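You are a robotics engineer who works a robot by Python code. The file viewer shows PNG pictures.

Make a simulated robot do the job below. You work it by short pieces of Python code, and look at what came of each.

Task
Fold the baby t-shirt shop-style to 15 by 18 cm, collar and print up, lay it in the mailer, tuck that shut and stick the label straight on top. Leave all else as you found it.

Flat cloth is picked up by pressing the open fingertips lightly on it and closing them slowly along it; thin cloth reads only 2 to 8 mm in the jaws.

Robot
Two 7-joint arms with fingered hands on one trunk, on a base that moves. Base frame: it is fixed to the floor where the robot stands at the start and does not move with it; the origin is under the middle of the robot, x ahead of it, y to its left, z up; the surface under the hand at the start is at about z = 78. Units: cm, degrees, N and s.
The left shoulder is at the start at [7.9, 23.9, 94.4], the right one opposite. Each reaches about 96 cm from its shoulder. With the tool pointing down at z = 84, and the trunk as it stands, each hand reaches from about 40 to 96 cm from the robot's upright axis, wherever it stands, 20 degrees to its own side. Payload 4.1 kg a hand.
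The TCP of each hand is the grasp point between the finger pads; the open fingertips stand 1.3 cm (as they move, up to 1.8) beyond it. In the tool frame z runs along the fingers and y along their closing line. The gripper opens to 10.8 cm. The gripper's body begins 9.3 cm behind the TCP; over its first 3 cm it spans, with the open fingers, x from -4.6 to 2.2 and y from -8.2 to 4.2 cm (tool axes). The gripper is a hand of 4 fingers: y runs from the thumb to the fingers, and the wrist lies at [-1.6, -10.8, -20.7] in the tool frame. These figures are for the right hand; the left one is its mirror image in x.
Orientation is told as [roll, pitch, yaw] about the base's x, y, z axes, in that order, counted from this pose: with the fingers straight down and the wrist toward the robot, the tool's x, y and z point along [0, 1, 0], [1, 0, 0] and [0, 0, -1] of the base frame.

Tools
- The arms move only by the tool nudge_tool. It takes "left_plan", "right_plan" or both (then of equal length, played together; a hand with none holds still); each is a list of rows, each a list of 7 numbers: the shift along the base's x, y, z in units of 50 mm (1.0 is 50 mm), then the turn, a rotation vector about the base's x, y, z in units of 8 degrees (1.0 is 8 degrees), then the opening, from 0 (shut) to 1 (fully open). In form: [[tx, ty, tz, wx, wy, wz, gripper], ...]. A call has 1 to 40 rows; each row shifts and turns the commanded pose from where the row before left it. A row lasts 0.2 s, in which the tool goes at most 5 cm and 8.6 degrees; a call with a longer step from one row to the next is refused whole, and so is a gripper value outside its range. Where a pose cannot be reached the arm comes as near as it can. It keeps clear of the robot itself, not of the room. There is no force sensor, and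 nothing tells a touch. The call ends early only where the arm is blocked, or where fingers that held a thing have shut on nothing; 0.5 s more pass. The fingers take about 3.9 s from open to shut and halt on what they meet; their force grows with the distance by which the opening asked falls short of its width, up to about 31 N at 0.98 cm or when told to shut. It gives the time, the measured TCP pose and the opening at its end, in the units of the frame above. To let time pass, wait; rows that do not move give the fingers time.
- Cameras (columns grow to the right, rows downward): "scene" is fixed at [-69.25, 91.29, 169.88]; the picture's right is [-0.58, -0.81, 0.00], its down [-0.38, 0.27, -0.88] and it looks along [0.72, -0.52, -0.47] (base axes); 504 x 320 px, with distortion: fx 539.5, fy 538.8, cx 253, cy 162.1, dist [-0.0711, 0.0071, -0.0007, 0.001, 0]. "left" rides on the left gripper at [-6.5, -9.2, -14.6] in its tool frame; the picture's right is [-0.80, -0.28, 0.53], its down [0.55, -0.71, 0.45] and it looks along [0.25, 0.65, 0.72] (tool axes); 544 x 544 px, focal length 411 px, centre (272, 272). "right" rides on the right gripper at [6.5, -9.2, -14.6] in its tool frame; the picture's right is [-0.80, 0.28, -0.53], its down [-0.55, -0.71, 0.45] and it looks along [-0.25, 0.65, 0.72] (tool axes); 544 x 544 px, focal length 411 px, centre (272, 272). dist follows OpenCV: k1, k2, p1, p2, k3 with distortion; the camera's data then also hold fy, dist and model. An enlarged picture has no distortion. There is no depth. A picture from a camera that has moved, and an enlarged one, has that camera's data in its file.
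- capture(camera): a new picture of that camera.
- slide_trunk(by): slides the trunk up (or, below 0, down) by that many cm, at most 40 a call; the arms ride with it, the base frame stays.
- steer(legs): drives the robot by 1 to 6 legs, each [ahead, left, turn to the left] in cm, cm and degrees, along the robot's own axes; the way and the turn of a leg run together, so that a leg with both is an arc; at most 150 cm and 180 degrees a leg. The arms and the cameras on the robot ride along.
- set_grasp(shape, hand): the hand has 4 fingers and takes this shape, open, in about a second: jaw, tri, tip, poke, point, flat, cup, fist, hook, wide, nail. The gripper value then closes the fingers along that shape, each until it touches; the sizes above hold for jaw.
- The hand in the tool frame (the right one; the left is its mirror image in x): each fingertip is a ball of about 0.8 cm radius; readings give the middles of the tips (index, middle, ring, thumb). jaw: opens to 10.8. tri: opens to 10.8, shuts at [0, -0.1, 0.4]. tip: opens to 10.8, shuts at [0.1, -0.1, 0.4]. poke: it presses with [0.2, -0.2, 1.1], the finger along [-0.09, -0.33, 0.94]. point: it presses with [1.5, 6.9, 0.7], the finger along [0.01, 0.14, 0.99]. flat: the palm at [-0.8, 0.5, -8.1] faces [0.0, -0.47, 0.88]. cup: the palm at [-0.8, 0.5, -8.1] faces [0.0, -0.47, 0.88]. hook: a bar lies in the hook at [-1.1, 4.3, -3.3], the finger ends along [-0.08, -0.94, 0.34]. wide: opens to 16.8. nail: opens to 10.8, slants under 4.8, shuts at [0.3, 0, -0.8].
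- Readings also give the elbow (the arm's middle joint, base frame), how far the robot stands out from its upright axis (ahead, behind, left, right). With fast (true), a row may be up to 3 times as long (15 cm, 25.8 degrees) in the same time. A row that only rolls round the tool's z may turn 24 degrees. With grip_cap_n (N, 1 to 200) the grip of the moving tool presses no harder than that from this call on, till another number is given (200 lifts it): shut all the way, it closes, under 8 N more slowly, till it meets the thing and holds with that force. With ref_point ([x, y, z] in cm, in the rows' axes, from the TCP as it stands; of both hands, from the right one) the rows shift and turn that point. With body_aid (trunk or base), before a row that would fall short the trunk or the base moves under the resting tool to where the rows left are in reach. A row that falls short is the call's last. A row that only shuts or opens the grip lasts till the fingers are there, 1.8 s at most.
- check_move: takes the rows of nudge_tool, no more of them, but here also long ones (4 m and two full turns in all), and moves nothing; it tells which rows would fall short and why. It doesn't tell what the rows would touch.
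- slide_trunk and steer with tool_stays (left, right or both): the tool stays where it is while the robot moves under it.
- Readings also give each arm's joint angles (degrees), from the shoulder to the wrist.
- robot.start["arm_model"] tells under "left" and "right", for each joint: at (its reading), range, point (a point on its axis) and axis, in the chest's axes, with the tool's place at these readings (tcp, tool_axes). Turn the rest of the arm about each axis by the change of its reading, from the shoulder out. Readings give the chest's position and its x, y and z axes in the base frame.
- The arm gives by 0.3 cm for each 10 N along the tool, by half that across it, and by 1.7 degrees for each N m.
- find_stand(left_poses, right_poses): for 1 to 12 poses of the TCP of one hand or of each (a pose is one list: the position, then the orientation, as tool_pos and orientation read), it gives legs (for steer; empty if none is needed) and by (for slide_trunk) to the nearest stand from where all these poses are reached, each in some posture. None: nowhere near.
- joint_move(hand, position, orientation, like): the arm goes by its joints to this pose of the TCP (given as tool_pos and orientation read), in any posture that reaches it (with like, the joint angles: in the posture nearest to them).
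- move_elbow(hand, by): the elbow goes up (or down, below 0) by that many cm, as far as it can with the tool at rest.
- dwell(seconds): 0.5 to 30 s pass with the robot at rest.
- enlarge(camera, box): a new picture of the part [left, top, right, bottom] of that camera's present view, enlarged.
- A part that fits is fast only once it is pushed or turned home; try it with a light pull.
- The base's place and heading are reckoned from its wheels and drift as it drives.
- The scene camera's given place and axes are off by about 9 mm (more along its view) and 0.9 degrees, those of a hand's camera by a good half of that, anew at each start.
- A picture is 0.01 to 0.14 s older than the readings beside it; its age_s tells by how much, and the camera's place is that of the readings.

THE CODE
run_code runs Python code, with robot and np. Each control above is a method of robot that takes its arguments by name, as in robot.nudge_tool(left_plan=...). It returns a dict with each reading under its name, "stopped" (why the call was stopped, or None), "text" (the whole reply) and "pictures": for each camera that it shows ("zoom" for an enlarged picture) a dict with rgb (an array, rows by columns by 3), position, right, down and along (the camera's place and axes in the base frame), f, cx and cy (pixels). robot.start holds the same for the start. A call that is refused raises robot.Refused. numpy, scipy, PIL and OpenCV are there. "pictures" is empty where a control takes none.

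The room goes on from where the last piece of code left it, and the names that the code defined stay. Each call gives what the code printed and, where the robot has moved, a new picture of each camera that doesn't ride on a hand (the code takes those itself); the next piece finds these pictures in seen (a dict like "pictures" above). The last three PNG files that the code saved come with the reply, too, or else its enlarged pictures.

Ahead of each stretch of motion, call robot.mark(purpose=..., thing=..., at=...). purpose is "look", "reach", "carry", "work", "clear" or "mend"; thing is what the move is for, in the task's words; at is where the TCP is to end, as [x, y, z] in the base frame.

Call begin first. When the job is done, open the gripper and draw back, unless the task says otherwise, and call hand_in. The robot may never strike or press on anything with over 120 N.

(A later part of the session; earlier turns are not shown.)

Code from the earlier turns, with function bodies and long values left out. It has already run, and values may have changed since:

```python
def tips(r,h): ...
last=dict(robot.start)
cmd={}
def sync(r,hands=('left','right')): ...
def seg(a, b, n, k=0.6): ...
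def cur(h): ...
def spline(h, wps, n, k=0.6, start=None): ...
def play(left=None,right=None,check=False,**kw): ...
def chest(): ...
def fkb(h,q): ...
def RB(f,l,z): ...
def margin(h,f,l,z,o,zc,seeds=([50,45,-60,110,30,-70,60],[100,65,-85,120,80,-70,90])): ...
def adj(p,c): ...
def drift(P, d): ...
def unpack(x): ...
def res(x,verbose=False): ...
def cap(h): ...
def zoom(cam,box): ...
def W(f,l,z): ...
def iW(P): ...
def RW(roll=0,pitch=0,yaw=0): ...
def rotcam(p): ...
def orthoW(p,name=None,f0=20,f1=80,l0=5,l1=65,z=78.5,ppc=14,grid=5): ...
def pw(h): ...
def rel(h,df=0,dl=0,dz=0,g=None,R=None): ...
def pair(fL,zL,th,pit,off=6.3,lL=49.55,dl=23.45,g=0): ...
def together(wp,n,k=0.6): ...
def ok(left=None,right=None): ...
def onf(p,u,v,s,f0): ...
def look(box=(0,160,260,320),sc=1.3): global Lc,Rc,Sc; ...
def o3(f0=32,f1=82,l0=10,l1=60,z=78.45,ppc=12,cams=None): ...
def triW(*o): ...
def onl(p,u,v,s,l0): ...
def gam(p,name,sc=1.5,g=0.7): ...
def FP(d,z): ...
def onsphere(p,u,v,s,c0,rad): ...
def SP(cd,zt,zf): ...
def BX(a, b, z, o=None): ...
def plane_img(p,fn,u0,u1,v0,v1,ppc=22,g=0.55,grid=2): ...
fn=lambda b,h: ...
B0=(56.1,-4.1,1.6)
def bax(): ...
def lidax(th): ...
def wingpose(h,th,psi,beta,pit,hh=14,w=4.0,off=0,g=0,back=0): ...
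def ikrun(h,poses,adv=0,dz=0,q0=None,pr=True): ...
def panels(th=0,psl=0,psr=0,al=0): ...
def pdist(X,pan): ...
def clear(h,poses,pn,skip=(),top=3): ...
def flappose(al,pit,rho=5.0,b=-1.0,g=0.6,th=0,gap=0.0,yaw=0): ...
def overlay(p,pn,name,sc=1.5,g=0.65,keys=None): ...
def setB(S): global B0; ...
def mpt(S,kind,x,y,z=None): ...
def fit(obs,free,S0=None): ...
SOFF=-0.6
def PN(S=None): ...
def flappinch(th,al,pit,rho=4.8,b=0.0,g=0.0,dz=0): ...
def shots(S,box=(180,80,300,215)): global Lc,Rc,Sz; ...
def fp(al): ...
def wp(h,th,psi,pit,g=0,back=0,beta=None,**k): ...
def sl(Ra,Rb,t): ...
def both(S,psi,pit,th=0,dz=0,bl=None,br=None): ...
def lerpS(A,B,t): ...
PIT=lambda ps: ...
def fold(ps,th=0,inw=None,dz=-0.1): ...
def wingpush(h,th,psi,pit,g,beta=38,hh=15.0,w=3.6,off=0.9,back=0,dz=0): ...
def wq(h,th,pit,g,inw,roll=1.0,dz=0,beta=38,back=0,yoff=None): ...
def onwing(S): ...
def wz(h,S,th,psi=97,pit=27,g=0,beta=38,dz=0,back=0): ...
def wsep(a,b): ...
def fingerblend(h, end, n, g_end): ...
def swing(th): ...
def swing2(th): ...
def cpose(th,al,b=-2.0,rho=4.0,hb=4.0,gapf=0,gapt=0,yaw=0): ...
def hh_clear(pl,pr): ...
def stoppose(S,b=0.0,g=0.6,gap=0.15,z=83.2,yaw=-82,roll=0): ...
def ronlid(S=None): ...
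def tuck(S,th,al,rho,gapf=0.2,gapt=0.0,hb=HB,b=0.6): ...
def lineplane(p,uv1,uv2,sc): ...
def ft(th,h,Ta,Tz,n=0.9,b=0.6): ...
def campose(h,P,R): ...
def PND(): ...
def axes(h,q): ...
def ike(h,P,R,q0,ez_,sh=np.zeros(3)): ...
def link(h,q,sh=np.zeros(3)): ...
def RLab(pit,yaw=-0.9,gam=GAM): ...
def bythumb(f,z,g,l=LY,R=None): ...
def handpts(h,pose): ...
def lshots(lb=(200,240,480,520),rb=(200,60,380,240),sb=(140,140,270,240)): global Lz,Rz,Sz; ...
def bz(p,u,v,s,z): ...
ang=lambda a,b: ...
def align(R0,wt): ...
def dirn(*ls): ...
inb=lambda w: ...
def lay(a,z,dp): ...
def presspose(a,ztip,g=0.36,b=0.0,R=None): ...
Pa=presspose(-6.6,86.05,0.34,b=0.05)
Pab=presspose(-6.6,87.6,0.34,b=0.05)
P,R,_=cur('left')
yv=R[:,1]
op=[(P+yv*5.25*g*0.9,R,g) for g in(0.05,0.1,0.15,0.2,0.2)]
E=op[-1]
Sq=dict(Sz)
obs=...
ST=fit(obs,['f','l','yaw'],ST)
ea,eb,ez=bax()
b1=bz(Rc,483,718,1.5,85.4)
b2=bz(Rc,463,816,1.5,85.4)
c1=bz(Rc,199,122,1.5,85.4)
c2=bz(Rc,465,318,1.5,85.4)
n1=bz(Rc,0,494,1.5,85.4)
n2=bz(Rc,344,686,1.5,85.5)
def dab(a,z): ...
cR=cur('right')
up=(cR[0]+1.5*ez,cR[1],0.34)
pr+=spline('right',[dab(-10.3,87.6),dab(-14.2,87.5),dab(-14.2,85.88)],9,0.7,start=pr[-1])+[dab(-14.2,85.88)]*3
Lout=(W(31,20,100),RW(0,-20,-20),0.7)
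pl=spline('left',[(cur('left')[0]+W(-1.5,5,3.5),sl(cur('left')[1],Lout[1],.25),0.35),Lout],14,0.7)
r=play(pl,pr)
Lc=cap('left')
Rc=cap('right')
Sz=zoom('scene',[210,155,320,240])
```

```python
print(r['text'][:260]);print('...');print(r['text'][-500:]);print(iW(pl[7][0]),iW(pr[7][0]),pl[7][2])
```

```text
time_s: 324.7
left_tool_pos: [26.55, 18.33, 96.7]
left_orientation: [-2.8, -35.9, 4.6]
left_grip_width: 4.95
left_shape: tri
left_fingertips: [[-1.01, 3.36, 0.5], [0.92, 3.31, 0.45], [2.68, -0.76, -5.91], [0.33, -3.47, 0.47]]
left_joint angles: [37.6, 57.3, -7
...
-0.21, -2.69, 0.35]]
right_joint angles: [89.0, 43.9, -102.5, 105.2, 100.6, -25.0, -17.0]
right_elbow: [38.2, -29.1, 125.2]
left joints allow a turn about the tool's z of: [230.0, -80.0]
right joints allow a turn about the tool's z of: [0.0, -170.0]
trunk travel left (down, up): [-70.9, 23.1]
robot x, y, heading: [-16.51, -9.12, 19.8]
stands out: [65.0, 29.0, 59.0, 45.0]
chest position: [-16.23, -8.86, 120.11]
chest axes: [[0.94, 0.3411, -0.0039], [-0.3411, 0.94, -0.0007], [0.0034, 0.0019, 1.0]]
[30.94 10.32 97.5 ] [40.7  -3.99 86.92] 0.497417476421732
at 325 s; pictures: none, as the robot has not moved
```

```python
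cmd['right']=dict(p=np.array(pr[7][0]),R=pr[7][1],g=0.34);sync(r,['left']);cmd['left']['g']=0.5
pr=seg(cur('right'),dab(-10.3,85.97),3)+[dab(-10.3,85.97)]*3
pr+=spline('right',[dab(-10.3,87.6),dab(-14.2,87.5),dab(-14.2,85.88)],9,0.7,start=pr[-1])+[dab(-14.2,85.88)]*3
Lout=(W(39,24,101),RW(0,-12,-22),0.9)
pl=seg(cur('left'),Lout,14,0.7)
hh_clear(pl+[pl[-1]]*20,pr)
if ok(pl,pr):
    robot.mark(purpose='work',thing='label: press it on',at=[float(x) for x in pr[-1][0]])
    r=play(pl,pr);pw('left');pw('right');print('right tips',[inb(iW(t)) for t in tips(last,'right')])
    Lc=cap('left');Rc=cap('right');gam(Lc,'l.png',1.5,.8);gam(Rc,'r.png',1.5,.8);Sz=zoom('scene',[210,155,320,240]);gam(Sz,'z.png',1.8)
```

```text
hands (7.9, 0, 'idx', 'body')
t 328.5 stopped None base [-16.51, -9.12, 19.8]
  left [28.49, 35.71, 100.95] [-0.2, -12.1, -2.1] w 10.02 q [96.7, 88.9, -120.9, 133.4, 16.8, -30.2, 89.9] elb [-13.7, 52.7, 133.1]
  right [36.01, 9.18, 86.6] [-0.2, 0.3, 106.0] w 3.71 q [90.7, 45.1, -108.4, 113.1, 84.8, -19.3, -0.8] elb [38.1, -29.7, 126.3]
left W [ 38.9   23.95 100.95] cmd [ 39.  24. 101.] w 10.02 tips [[-0.88, 5.61, 0.5], [0.94, 5.61, 0.52], [2.68, -0.76, -5.91], [0.7, -5.66, 0.39]]
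   tipsW [[43.76, 21.05, 101.64], [44.44, 22.73, 101.61], [38.07, 27.19, 106.56], [34.1, 26.63, 99.38]]
right W [36.99 -3.56 86.6 ] cmd [36.81 -3.71 86.21] w 3.71 tips [[0.86, 2.57, 0.43], [-0.87, 2.56, 0.42], [-2.67, -0.86, -5.95], [-0.21, -2.69, 0.35]]
   tipsW [[36.3, -0.94, 86.15], [38.03, -1.07, 86.17], [39.58, -4.56, 92.56], [37.02, -6.26, 86.26]]
right tips [array([-14.9 ,   2.83,  86.15]), array([-13.17,   2.83,  86.17]), array([-11.37,  -0.55,  92.56]), array([-13.8 ,  -2.42,  86.26])]
at 329 s; pictures: scene, l.png, r.png, z.png
```

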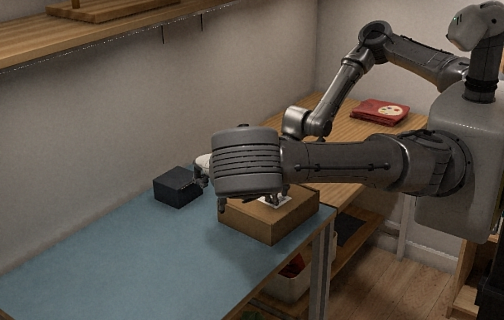

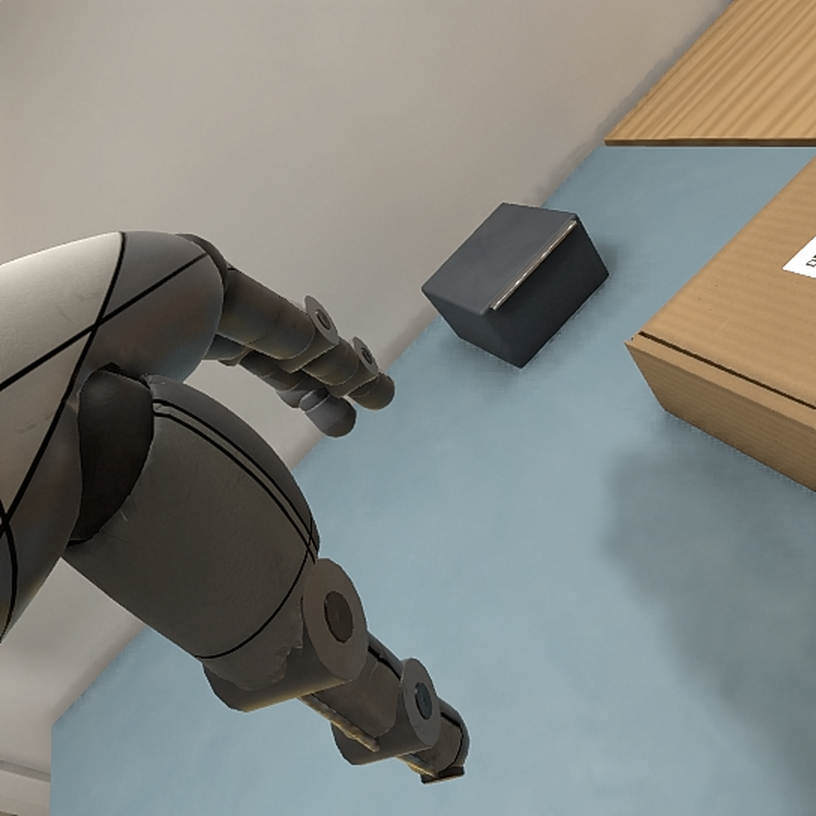

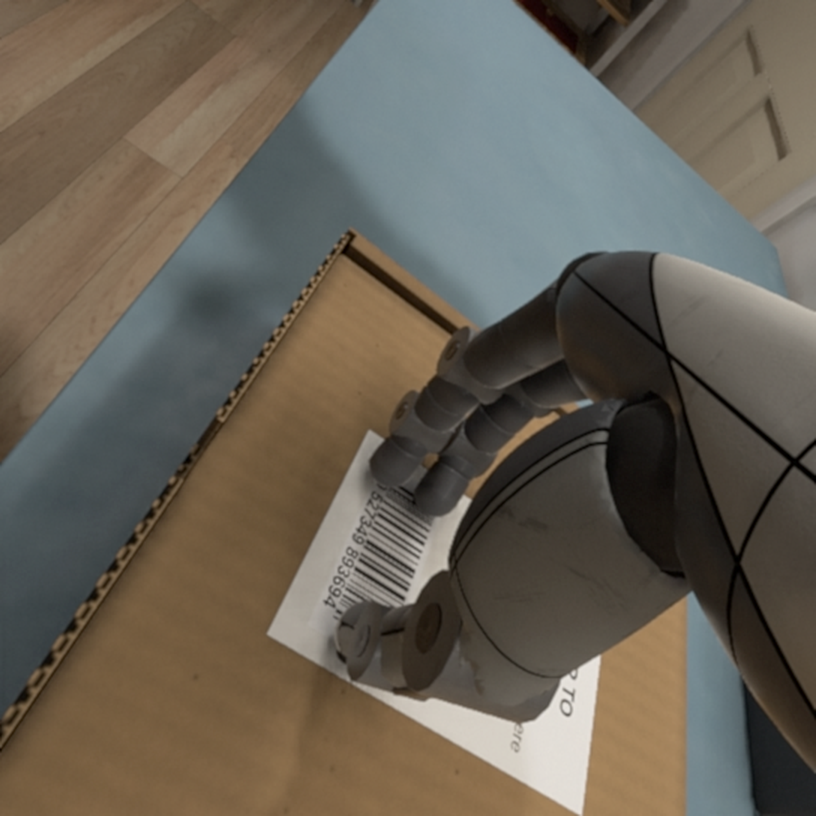

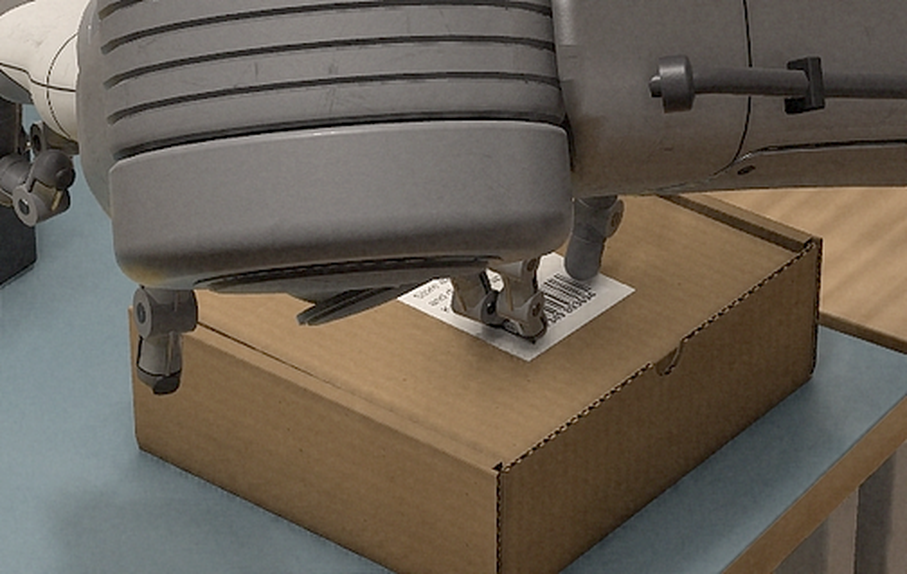

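```python
cR=cur('right');Rb0=RW(0,0,B0[2]+92);Rb1=RW(0,0,92)
p_a=(cR[0]+2.2*ez-0.5*ea,cR[1],0.36);p_b=(BX(-22.6,0,88.6),Rb0,0.55);p_c=(BX(-23.2,0,85.5),Rb0,0.58);p_d=(BX(-23.0,0,83.4),Rb0,0.58)
p_e=(W(55.2-20.45-1.65,-3.1,83.4),Rb1,0.58)
pr=spline('right',[p_a,p_b,p_c,p_d],14,0.7)
clear('right',pr[3:],PN(),top=3)
pu=seg(p_d,p_e,10,0.7)
if ok(None,pr+pu):
    robot.mark(purpose='reach',thing='front wall of the mailer',at=[float(x) for x in p_d[0]])
    r=play(None,pr)
    if not r['stopped']:
        robot.mark(purpose='mend',thing='mailer: slide it back to its place',at=[float(x) for x in p_e[0]])
        r=play(None,pu);pw('right')
    Lc=cap('left');Rc=cap('right');gam(Lc,'l.png',1.5,.8);gam(Rc,'r.png',1.5,.8);Sz=zoom('scene',[190,155,320,245]);gam(Sz,'z.png',1.8)
```

```text
right [((np.float64(0.9), 10, 'mid'), 'front'), ((np.float64(1.3), 10, 'mid'), 'flap'), ((np.float64(1.3), 10, 'mid'), 'lid')]
t 331.6 stopped None base [-16.51, -9.12, 19.8]
  left [28.54, 35.72, 100.93] [-0.2, -12.0, -2.1] w 10.02 q [96.6, 89.0, -120.9, 133.4, 16.7, -30.2, 89.9] elb [-13.8, 52.7, 133.1]
  right [27.56, 6.67, 83.41] [0.0, 0.0, 107.8] w 6.24 q [77.8, 47.5, -104.1, 124.5, 53.1, -26.7, 20.6] elb [37.8, -33.7, 119.1]
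t 334.7 stopped None base [-16.51, -9.12, 19.8]
  left [28.53, 35.73, 100.93] [-0.2, -12.0, -2.1] w 10.02 q [96.5, 88.9, -120.9, 133.4, 16.5, -30.2, 90.0] elb [-13.7, 52.7, 133.1]
  right [32.3, 8.36, 83.37] [0.3, -0.1, 111.7] w 6.36 q [91.3, 42.3, -115.7, 115.3, 77.6, -12.6, 1.9] elb [38.2, -28.0, 125.9]
right W [33.22 -3.08 83.37] cmd [33.1 -3.1 83.4] w 6.36 tips [[0.93, 3.92, 0.44], [-0.91, 3.9, 0.39], [-2.67, -0.86, -5.95], [-0.39, -3.88, 0.29]]
   tipsW [[32.16, 0.81, 82.94], [34.0, 0.85, 82.98], [35.95, -3.86, 89.3], [33.74, -6.94, 83.07]]
at 335 s; pictures: scene, l.png, r.png, z.png
```

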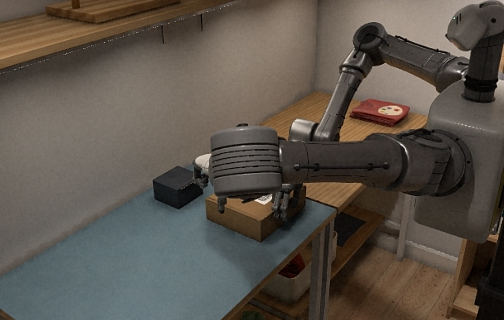

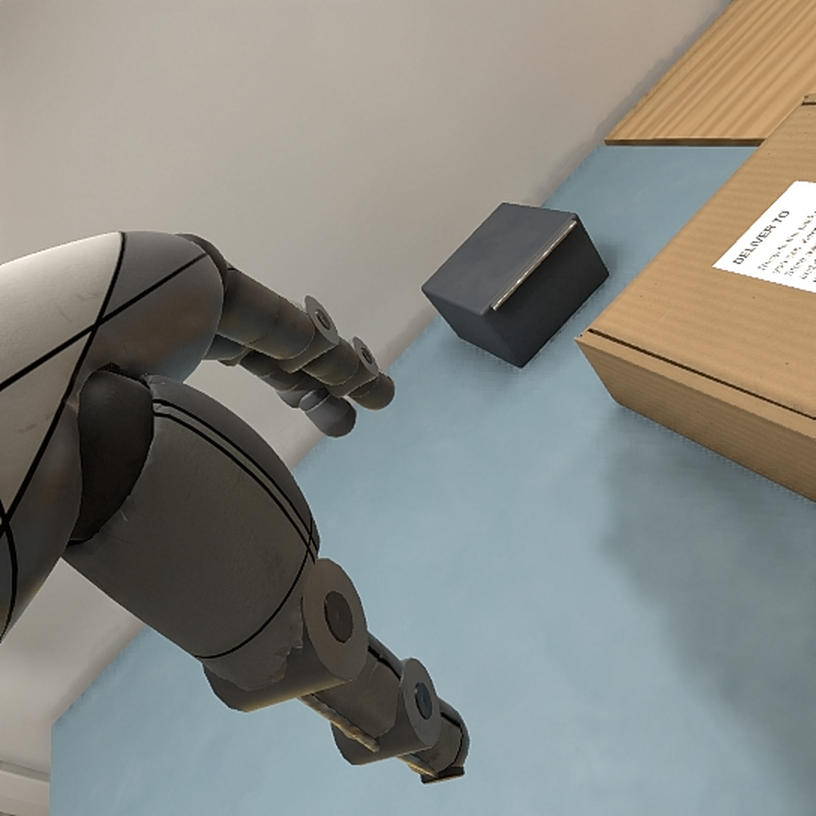

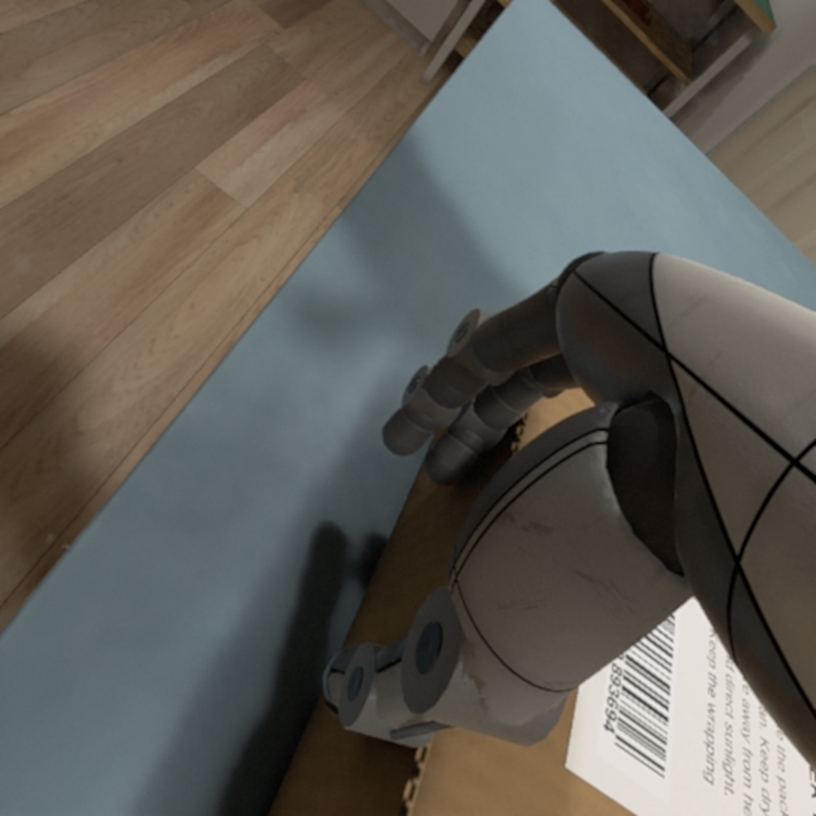

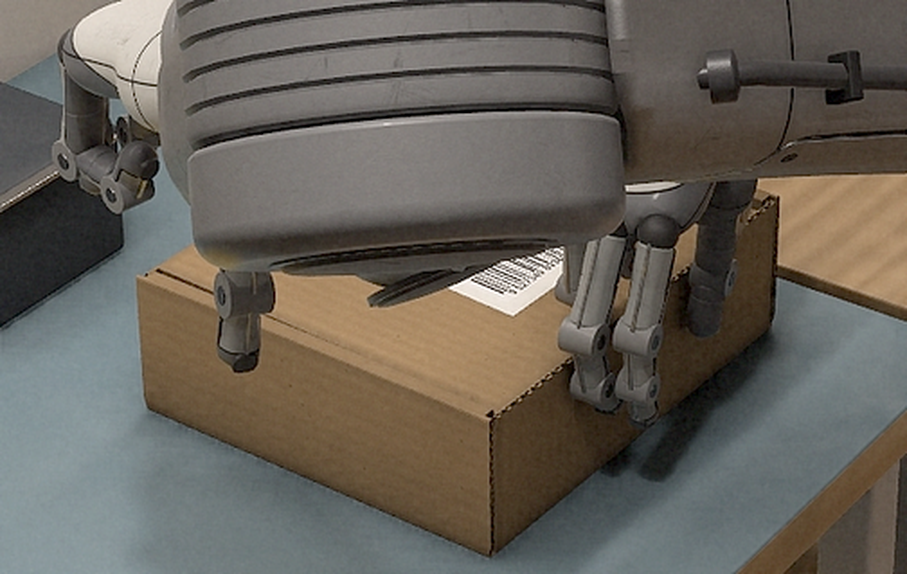

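```python
cR=cur('right');Rend=(W(42,-22,101),RW(0,-3,68),0.95)
pr=spline('right',[(cR[0]+W(-1.3,0,1.2),cR[1],0.6),(cR[0]+W(-1.3,-2,7),sl(cR[1],Rend[1],.15),0.68),Rend],16,0.7)
ST.update(f=55.3,l=-4.0,yaw=0);setB(ST);clear('right',pr[2:],PN(),top=3)
if ok(None,pr):
    robot.mark(purpose='clear',thing='finished mailer',at=[float(x) for x in Rend[0]])
    r=play(None,pr);pw('right')
    Lc=cap('left');Rc=cap('right');gam(Rc,'r.png',1.5,.8);Sz=zoom('scene',[190,155,320,245]);gam(Sz,'z.png',1.8)
    Rz=zoom('right',[20,20,330,330]);gam(Rz,'l.png',1.7,.85)
```

```text
right [((np.float64(1.53), 0, 'mid'), 'front'), ((np.float64(1.91), 0, 'mid'), 'flap'), ((np.float64(1.91), 0, 'mid'), 'lid')]
t 338.9 stopped None base [-16.51, -9.12, 19.8]
  left [28.55, 35.66, 100.95] [-0.2, -12.0, -2.1] w 10.02 q [96.9, 89.0, -121.0, 133.4, 17.0, -30.2, 89.7] elb [-13.8, 52.7, 133.1]
  right [47.14, -6.36, 100.97] [0.2, -3.3, 87.8] w 10.3 q [98.6, 73.4, -102.4, 115.6, 116.6, -29.7, -21.9] elb [31.6, -45.9, 134.2]
right W [ 42.2  -21.95 100.97] cmd [ 42. -22. 101.] w 10.3 tips [[0.96, 5.91, 0.46], [-1.0, 5.91, 0.39], [-2.67, -0.86, -5.95], [-0.68, -5.88, 0.27]]
   tipsW [[43.53, -16.1, 100.85], [45.34, -16.83, 100.92], [44.24, -24.07, 106.85], [40.64, -27.63, 100.36]]
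at 339 s; pictures: scene, r.png, z.png, l.png
```

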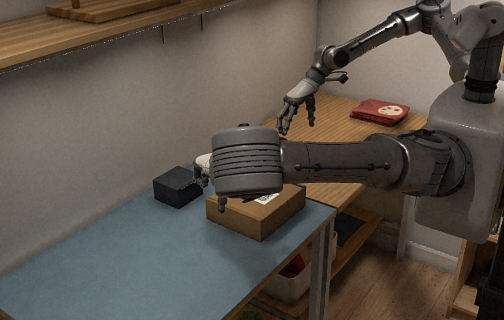

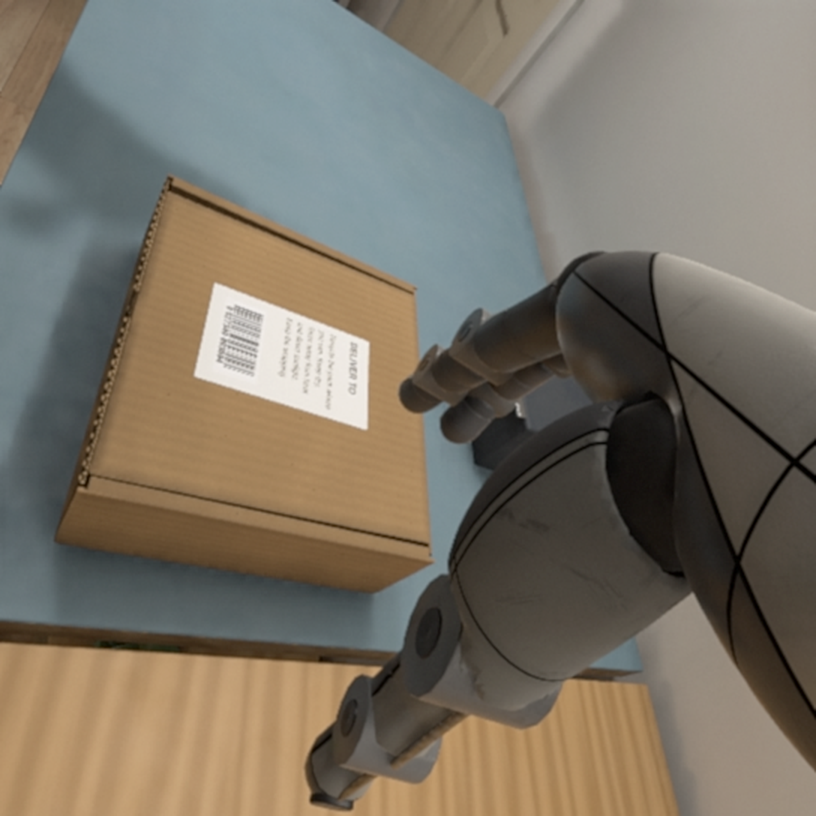

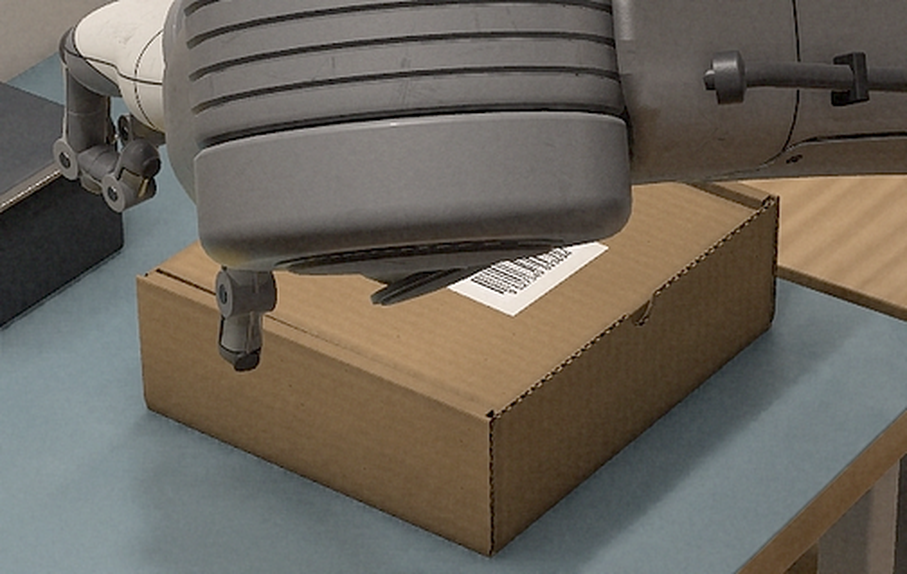

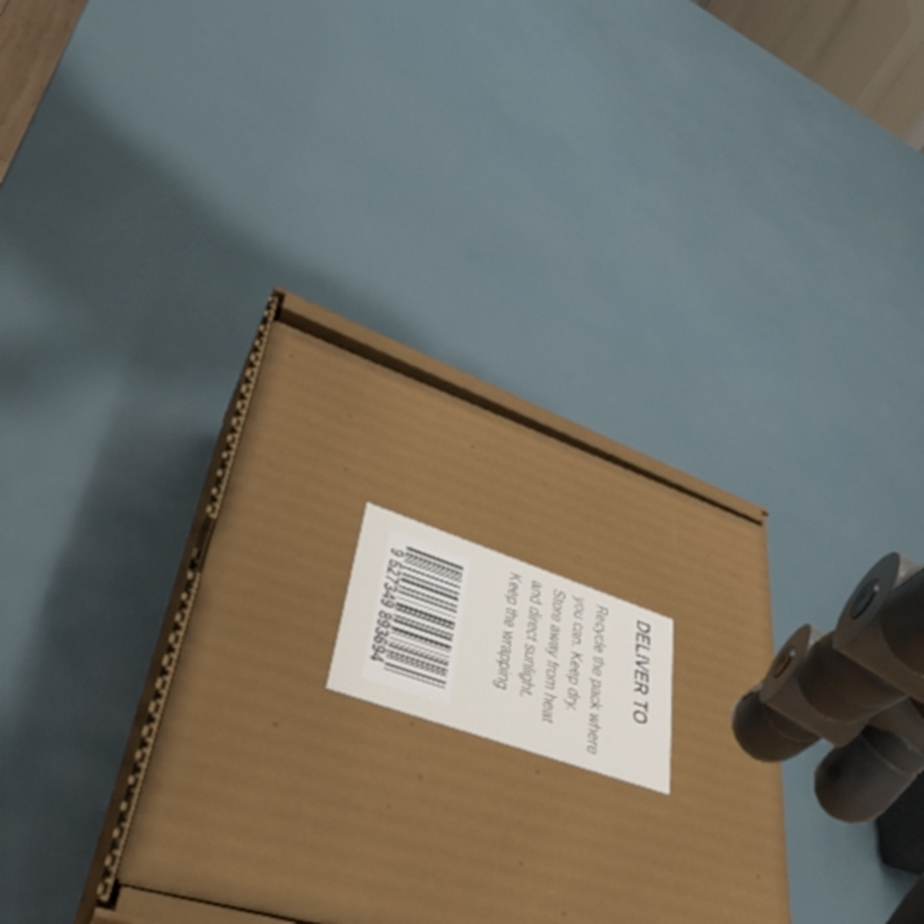

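```python
nl=bz(Rz,367,502,1.7,85.25);fl=bz(Rz,673,619,1.7,85.45);fr=bz(Rz,670,794,1.7,85.45);nr=bz(Rz,326,688,1.7,85.25)
print('label',[x.round(2) for x in(nl,fl,fr,nr)],'long edges',round(ang(nl,fl),1),round(ang(nr,fr),1),'short edges',round(ang(fr,fl)-90,1),round(ang(nr,nl)-90,1))
FLb=bz(Rz,277,289,1.7,85.4);BLb=bz(Rz,768,513,1.7,85.4);BRb=bz(Rc,432,561,1.5,85.4);FRb=bz(Rc,77,487,1.5,85.4)
print('box',[x.round(2) for x in(FLb,BLb,BRb,FRb)],'sides',round(ang(FLb,BLb),1),round(ang(FRb,BRb),1),'back',round(ang(BRb,BLb)-90,1),'centre',((FLb+BLb+BRb+FRb)/4).round(1),'label centre',((nl+fl+fr+nr)/4).round(1))
gam(zoom('scene',[146,158,214,214]),'a.png',1.8,.9)
```

```text
label [array([39.45,  0.68, 85.25]), array([50.86,  0.25, 85.45]), array([50.55, -7.37, 85.45]), array([39.12, -6.92, 85.25])] long edges -2.2 -2.2 short edges -2.4 -2.5
box [array([35.36,  8.6 , 85.4 ]), array([55.74,  8.  , 85.4 ]), array([ 55.08, -15.68,  85.4 ]), array([ 34.66, -15.03,  85.4 ])] sides -1.7 -1.8 back -1.6 centre [45.2 -3.5 85.4] label centre [45.  -3.3 85.4]
at 339 s; pictures: a.png
```

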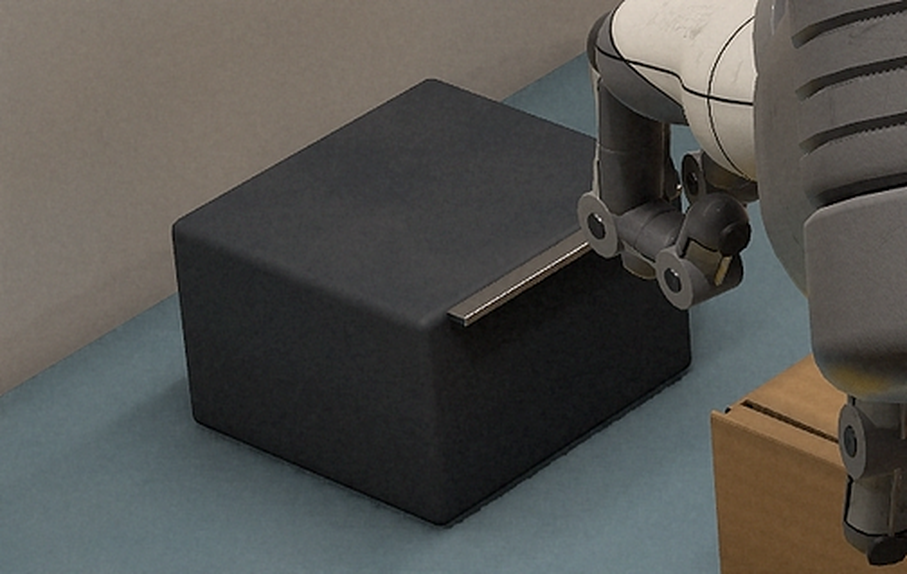

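Request:
hand_in()

```text
Handed in.
```

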